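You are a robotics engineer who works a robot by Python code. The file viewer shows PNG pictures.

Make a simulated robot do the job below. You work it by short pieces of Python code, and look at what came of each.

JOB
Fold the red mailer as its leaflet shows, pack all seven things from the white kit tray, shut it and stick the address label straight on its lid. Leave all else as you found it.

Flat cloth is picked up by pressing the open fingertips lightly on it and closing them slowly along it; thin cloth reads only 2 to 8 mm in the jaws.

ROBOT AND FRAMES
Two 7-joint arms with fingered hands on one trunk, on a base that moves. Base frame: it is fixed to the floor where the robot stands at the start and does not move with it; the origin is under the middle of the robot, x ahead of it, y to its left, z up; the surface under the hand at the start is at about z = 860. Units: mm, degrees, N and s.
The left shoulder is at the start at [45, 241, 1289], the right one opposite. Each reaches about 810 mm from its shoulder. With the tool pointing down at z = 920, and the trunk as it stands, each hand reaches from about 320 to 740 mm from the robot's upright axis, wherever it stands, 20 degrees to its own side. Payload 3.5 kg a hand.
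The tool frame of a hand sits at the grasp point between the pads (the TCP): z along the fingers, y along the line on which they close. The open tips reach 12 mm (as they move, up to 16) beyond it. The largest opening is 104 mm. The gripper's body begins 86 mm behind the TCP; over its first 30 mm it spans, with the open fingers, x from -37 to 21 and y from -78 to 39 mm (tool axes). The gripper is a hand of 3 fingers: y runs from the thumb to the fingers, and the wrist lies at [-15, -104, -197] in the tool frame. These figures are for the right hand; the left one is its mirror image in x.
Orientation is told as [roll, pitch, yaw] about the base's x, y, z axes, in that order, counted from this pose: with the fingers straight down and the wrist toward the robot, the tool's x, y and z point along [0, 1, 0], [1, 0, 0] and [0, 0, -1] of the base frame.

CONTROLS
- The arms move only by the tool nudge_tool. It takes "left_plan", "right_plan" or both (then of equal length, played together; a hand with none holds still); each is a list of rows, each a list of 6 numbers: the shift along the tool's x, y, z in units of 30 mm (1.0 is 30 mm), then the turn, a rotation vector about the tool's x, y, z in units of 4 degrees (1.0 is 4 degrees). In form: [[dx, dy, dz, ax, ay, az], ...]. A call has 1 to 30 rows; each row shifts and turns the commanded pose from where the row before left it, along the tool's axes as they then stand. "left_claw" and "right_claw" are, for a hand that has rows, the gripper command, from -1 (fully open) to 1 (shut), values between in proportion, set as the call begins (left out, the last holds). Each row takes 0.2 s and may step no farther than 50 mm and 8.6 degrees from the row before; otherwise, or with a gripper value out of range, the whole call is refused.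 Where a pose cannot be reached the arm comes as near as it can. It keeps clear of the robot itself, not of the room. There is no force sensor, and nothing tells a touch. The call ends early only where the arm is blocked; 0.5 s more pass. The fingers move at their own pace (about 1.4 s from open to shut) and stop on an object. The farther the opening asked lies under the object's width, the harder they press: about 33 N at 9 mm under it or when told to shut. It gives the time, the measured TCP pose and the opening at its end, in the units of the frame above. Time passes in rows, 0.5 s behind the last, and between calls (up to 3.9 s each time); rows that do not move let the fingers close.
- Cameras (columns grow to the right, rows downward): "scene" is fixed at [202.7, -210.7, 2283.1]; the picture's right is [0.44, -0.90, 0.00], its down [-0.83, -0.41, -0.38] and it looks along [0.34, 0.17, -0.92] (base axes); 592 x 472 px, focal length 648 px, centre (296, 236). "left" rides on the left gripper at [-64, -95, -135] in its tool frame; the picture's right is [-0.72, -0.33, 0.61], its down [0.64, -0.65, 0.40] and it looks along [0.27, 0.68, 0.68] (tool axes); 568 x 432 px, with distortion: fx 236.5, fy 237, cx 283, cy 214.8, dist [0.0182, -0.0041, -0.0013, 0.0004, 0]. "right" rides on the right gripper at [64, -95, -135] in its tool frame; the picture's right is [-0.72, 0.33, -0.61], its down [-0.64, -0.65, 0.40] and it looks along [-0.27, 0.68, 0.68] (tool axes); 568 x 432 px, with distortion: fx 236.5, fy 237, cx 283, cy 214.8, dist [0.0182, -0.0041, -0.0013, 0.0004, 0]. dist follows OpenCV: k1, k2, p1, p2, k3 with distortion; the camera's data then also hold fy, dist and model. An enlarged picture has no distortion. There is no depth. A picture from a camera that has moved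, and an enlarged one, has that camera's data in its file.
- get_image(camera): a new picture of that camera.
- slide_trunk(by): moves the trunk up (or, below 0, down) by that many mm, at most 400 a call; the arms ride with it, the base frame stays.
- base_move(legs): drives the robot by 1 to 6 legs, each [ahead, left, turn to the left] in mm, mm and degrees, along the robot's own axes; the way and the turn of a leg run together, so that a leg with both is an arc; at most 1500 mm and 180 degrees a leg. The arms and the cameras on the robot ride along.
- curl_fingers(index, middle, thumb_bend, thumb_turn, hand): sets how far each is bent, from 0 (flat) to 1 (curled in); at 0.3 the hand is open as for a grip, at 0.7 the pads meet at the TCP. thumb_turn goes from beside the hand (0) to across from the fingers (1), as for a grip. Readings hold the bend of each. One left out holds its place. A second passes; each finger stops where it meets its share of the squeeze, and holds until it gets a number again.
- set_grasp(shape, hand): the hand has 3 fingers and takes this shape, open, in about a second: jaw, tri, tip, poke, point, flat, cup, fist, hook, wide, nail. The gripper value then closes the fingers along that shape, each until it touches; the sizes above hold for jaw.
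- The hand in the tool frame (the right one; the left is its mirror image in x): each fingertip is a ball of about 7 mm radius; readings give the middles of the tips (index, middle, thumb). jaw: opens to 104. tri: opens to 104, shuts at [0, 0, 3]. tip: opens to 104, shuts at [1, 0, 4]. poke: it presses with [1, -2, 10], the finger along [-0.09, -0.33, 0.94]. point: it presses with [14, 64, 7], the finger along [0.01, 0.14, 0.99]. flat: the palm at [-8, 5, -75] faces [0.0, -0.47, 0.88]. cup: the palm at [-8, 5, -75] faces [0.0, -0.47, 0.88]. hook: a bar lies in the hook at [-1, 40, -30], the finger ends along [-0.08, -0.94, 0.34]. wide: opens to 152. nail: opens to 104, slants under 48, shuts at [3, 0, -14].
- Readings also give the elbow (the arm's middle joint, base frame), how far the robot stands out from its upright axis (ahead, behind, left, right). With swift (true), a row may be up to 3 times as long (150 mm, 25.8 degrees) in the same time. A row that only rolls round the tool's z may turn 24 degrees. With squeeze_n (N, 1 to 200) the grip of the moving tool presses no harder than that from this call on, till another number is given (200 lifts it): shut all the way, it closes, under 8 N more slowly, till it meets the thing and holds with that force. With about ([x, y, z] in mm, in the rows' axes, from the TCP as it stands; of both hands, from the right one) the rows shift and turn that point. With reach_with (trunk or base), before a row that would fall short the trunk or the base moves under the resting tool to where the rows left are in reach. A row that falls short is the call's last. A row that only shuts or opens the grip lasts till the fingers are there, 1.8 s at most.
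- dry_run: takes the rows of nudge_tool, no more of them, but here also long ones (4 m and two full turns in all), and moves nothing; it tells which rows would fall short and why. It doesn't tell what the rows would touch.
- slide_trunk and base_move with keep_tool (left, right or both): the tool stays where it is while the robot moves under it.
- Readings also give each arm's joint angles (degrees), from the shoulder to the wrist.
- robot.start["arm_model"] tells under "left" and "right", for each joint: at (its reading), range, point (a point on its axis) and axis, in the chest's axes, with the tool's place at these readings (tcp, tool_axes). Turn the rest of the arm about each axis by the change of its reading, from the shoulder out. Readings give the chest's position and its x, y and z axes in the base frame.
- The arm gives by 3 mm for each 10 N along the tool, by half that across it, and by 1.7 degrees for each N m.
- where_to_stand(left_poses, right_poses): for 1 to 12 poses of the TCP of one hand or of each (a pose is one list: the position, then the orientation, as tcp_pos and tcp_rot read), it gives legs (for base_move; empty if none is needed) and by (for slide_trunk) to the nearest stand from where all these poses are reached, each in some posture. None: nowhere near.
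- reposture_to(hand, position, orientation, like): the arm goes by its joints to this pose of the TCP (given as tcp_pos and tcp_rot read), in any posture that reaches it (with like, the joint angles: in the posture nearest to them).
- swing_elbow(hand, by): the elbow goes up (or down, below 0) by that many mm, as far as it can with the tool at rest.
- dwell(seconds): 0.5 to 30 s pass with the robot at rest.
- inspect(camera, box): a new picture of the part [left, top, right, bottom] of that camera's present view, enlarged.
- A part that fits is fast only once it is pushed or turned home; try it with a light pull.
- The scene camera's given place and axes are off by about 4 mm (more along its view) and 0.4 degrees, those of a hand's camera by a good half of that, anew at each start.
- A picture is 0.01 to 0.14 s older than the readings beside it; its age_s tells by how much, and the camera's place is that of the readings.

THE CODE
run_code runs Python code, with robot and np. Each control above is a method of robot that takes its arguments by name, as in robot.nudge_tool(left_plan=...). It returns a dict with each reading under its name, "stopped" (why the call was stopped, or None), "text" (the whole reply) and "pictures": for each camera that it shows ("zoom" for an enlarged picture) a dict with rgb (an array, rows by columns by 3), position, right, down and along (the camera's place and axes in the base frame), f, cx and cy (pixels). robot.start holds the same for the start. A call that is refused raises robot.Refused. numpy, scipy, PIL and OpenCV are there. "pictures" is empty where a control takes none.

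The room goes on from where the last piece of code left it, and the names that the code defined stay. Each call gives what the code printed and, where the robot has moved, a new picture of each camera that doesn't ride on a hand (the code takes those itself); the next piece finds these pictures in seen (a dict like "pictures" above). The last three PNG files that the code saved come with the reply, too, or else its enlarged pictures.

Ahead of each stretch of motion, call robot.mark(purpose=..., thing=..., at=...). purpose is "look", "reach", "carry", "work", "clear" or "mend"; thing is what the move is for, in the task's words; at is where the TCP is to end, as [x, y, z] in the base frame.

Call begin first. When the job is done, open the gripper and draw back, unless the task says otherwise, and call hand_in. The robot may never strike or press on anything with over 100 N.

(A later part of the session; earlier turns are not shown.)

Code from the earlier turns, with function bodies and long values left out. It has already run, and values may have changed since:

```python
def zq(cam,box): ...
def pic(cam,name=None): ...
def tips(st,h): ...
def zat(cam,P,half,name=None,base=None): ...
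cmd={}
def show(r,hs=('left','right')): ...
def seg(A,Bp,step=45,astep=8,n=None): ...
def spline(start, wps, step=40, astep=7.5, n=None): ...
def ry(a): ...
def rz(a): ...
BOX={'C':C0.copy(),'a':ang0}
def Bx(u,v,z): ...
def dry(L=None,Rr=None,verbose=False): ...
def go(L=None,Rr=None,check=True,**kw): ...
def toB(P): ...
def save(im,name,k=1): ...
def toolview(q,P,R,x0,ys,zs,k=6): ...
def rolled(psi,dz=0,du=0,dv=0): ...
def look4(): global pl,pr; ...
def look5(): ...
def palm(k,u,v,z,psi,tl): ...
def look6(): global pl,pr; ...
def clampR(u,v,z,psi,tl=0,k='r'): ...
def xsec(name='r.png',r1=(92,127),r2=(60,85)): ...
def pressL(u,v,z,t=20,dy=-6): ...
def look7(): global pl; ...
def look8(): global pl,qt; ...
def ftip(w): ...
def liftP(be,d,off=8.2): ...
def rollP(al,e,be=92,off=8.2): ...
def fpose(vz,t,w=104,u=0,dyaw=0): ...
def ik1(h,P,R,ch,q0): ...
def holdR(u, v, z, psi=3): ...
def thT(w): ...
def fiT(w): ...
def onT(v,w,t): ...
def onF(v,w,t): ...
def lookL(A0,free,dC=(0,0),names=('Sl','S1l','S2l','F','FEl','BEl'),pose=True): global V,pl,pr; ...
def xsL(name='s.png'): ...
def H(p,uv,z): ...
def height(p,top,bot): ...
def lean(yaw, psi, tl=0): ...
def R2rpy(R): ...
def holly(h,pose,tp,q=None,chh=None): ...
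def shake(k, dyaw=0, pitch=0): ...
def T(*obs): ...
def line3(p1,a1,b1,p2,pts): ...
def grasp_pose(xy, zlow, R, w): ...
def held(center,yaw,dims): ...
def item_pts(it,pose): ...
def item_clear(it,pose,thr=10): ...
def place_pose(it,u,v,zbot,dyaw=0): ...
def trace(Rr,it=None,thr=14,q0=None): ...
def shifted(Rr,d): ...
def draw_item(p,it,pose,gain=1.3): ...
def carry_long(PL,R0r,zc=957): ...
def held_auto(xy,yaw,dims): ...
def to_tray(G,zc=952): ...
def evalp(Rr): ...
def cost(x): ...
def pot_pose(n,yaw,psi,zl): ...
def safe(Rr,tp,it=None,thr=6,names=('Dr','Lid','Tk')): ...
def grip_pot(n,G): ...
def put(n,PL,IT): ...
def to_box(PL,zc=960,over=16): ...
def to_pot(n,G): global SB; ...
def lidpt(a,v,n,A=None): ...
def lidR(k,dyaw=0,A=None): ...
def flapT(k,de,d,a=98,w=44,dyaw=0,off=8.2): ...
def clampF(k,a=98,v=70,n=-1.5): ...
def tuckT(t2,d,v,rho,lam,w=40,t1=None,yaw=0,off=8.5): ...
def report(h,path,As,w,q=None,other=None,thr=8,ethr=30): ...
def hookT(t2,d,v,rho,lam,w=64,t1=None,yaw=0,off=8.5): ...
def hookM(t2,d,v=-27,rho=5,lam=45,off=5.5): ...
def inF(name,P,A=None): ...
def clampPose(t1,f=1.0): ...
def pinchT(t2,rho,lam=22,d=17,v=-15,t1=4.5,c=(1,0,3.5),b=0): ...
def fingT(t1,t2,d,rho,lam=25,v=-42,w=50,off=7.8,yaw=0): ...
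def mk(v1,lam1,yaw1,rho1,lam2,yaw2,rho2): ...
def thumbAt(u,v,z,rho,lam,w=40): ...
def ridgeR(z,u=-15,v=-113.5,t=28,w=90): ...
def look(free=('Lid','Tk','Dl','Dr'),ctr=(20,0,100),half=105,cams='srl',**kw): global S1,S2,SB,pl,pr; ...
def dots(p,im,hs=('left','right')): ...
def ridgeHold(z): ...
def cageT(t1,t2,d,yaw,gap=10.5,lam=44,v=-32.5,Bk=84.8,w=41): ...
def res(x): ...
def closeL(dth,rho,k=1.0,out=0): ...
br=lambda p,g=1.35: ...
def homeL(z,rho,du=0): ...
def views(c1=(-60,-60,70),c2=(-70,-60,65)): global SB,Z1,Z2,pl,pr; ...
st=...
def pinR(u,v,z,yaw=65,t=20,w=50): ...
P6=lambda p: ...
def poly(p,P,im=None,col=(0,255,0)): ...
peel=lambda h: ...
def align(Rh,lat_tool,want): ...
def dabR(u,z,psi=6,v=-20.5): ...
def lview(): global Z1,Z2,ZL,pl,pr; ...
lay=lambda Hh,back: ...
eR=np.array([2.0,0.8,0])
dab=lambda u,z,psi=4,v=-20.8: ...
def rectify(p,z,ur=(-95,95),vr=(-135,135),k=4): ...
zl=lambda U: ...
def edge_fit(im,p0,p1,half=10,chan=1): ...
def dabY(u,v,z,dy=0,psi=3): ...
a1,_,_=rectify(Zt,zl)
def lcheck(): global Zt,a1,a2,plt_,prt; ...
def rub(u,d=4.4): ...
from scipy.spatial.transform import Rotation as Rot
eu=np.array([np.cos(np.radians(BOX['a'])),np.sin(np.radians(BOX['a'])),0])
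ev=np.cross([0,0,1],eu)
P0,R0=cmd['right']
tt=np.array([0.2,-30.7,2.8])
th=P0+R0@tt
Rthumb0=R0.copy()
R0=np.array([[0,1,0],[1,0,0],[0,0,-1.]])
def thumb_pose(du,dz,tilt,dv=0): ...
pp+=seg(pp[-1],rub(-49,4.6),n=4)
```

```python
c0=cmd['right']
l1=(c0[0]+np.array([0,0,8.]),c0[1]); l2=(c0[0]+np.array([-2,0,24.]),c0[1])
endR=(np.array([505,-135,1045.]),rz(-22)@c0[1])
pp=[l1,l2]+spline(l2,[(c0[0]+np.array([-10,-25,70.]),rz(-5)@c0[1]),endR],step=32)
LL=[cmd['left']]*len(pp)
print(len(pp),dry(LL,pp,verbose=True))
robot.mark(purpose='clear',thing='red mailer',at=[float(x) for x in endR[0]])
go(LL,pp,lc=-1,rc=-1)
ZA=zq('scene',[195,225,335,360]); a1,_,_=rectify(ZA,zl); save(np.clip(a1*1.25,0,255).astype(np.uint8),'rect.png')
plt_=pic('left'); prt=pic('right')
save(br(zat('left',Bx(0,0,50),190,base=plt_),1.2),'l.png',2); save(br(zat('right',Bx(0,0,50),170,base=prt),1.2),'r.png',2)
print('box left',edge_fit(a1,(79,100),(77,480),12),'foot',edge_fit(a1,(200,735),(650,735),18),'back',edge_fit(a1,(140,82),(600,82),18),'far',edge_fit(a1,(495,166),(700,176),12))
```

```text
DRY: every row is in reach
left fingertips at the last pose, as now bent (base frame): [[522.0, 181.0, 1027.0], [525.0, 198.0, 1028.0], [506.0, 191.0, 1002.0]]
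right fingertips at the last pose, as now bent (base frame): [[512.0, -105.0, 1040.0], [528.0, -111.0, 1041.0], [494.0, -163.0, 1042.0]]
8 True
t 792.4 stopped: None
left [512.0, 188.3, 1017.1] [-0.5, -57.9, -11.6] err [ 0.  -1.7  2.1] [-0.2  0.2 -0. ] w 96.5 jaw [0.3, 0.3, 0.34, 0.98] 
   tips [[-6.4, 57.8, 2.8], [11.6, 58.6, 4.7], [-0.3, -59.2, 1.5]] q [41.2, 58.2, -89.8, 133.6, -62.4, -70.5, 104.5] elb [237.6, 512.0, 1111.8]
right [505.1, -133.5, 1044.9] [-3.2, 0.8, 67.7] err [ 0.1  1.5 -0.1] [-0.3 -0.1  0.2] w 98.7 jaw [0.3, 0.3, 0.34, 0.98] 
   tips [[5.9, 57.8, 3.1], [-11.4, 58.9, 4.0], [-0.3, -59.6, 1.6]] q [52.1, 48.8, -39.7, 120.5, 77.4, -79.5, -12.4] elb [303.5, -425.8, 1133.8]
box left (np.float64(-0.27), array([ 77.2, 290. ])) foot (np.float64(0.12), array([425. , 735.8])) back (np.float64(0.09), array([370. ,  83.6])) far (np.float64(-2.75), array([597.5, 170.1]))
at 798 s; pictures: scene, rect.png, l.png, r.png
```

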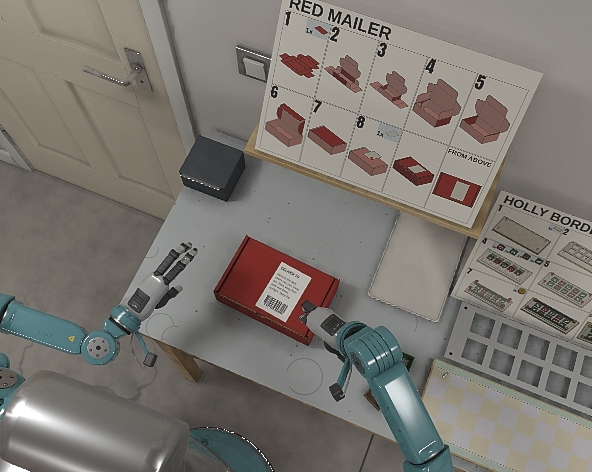

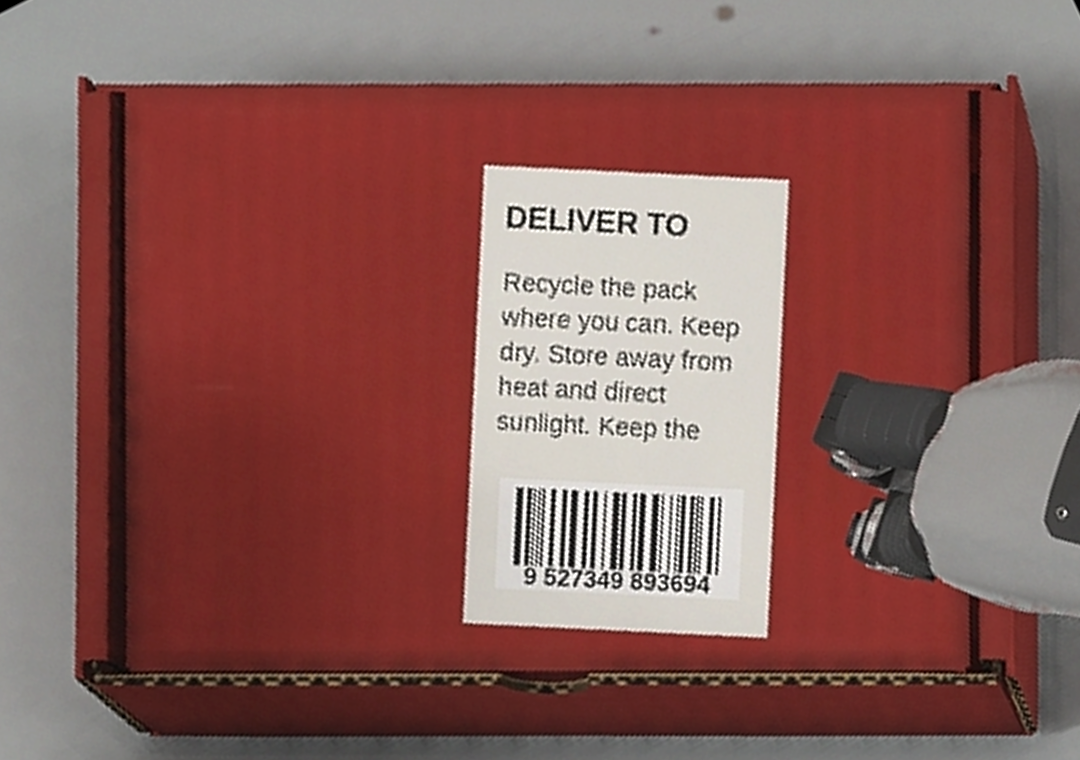

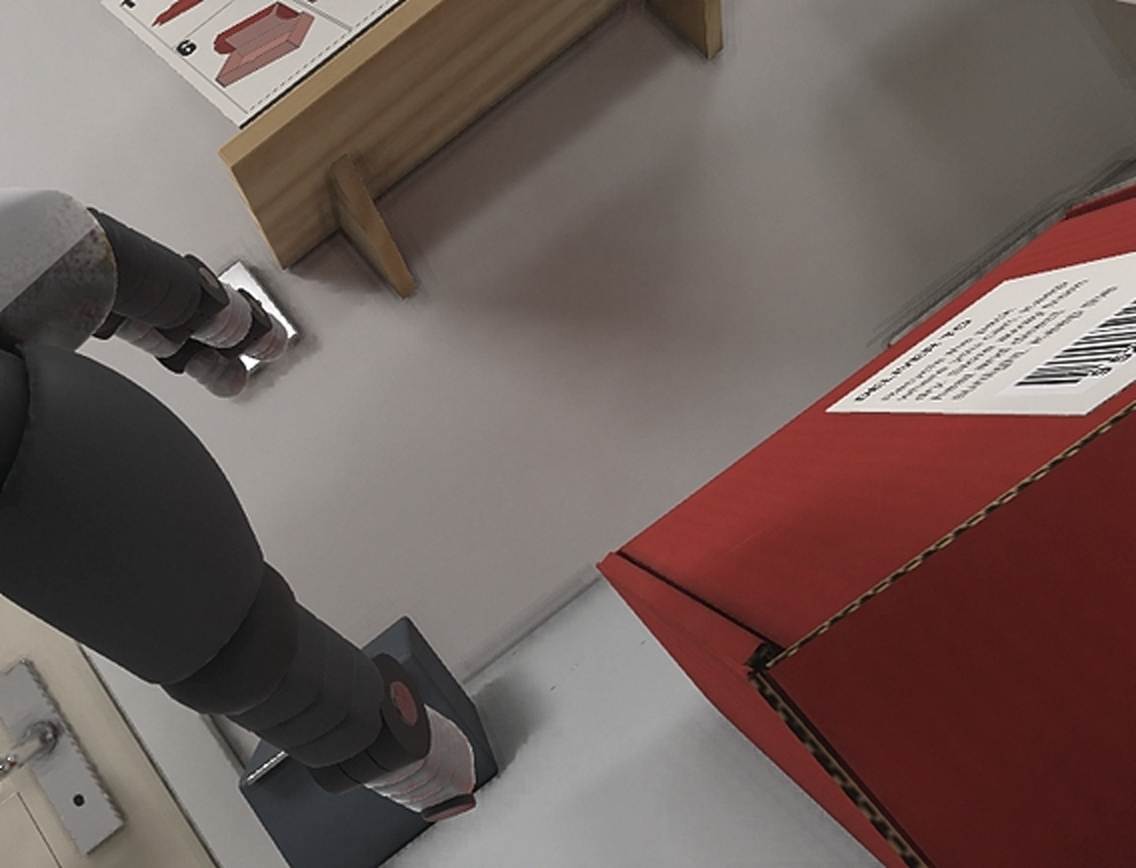

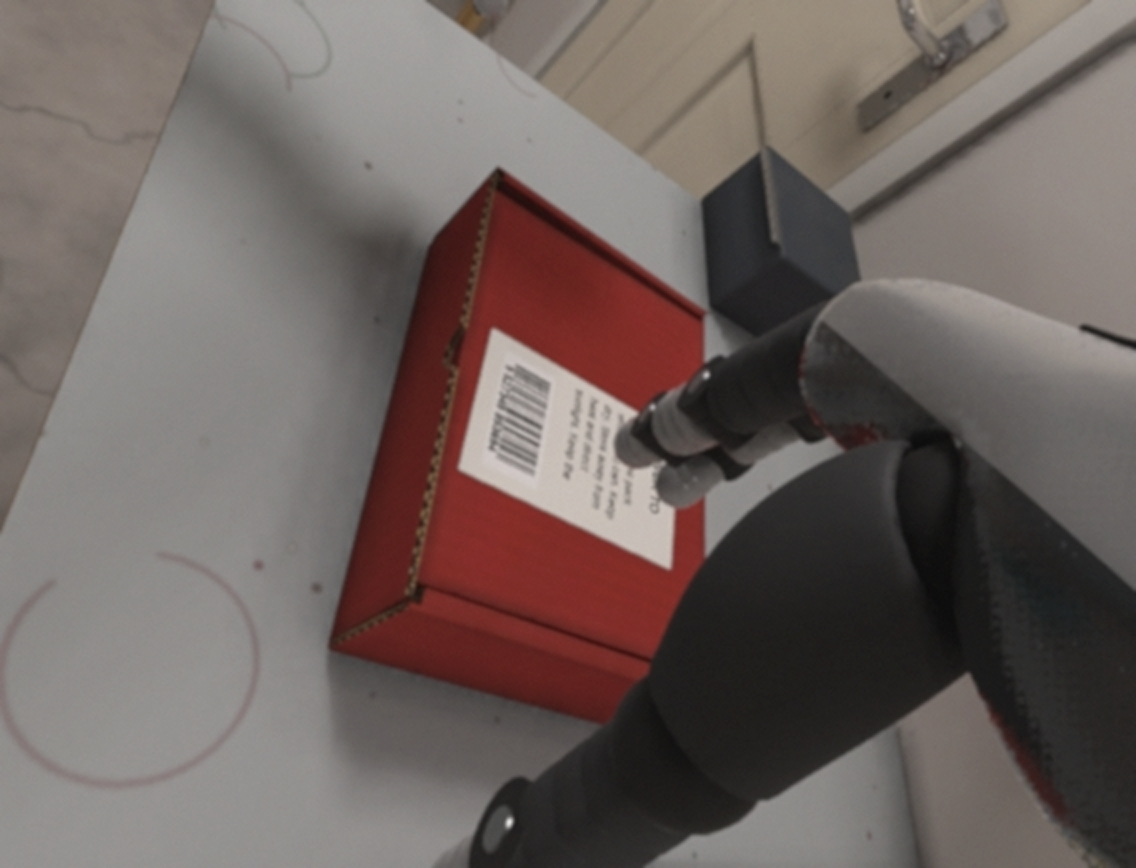

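```python
robot.dwell(seconds=8)
ZA2=zq('scene',[195,225,335,360]); b1,_,_=rectify(ZA2,zl)
print('back',edge_fit(b1,(140,82),(600,82),18),'far',edge_fit(b1,(495,166),(700,176),12),'near',edge_fit(b1,(475,623),(755,636)))
s0=robot.start['pictures']['scene']['rgb']; s1=pic('scene')['rgb']
save(np.hstack([s0,s1]),'cmp.png',1.6)
save(zq('scene',[335,125,500,225])['rgb'],'leaf.png',2)
save(br(pic('right'),1.2),'r.png',2)
```

```text
back (np.float64(0.08), array([370. ,  83.6])) far (np.float64(-2.75), array([597.5, 170.1])) near (np.float64(-2.76), array([615. , 630.1]))
at 813 s; pictures: scene, cmp.png, leaf.png, r.png
```

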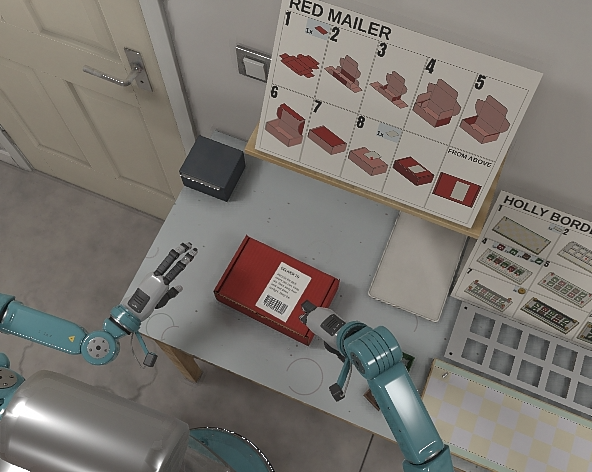

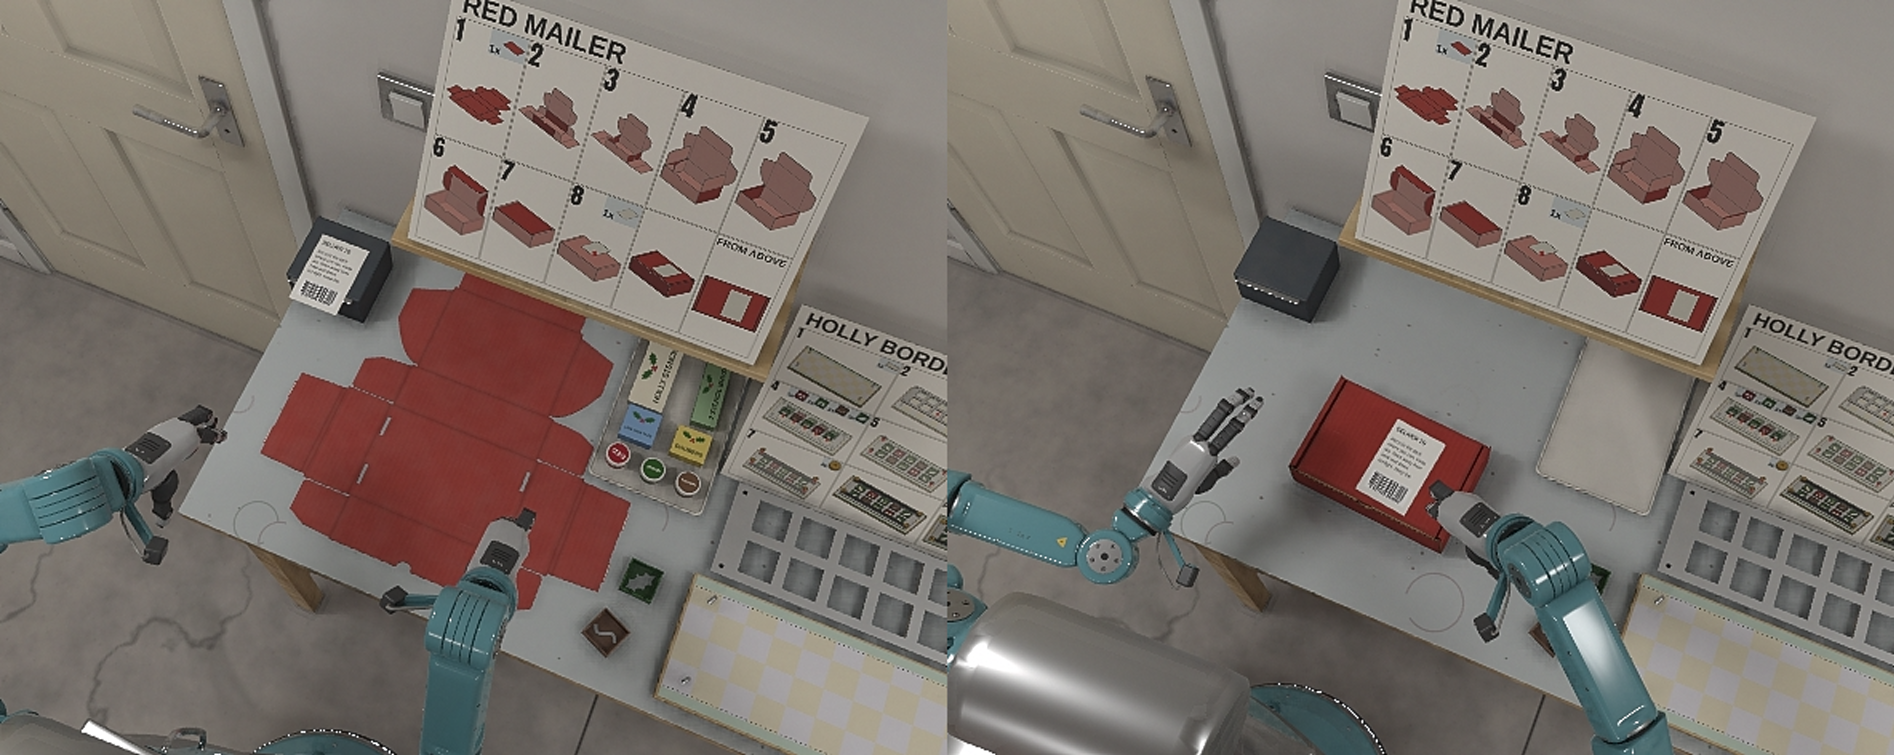

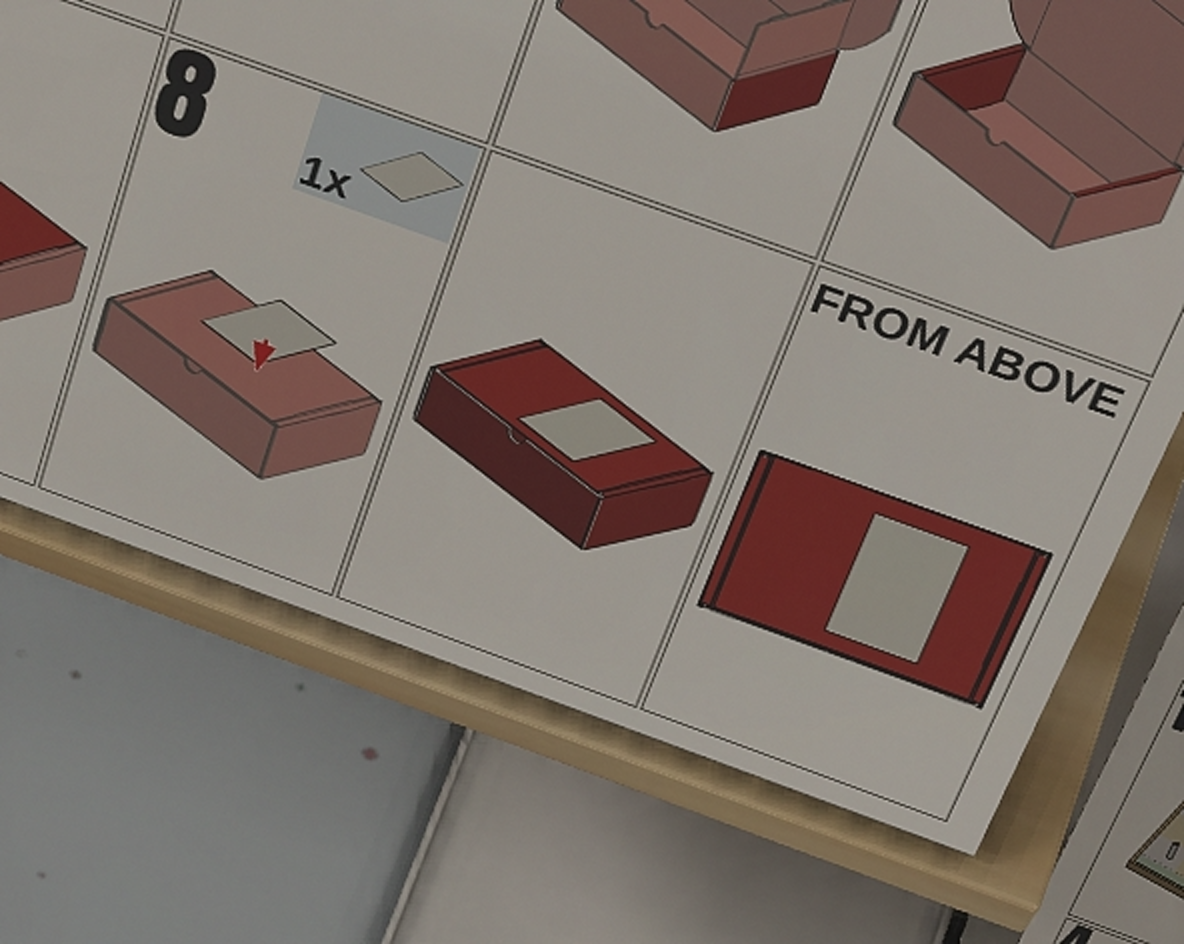

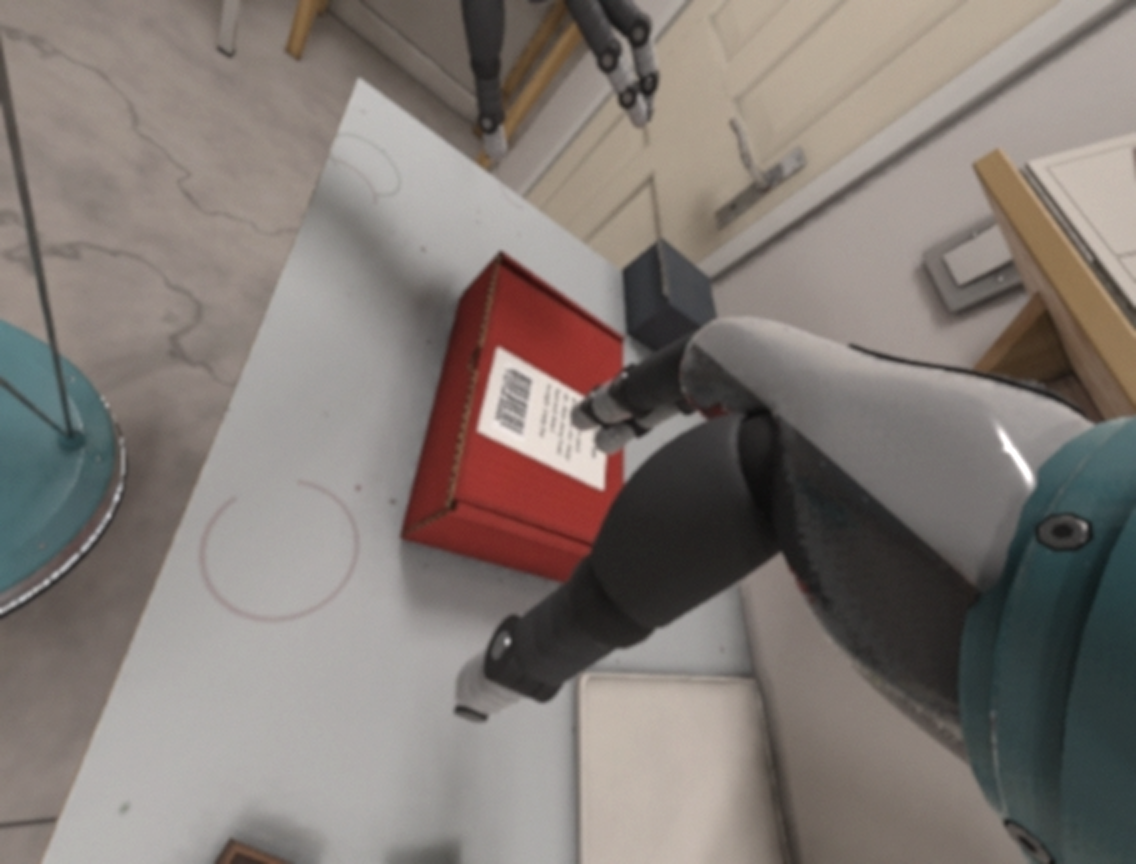

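Request:
hand_in()

```text
Handed in.
```

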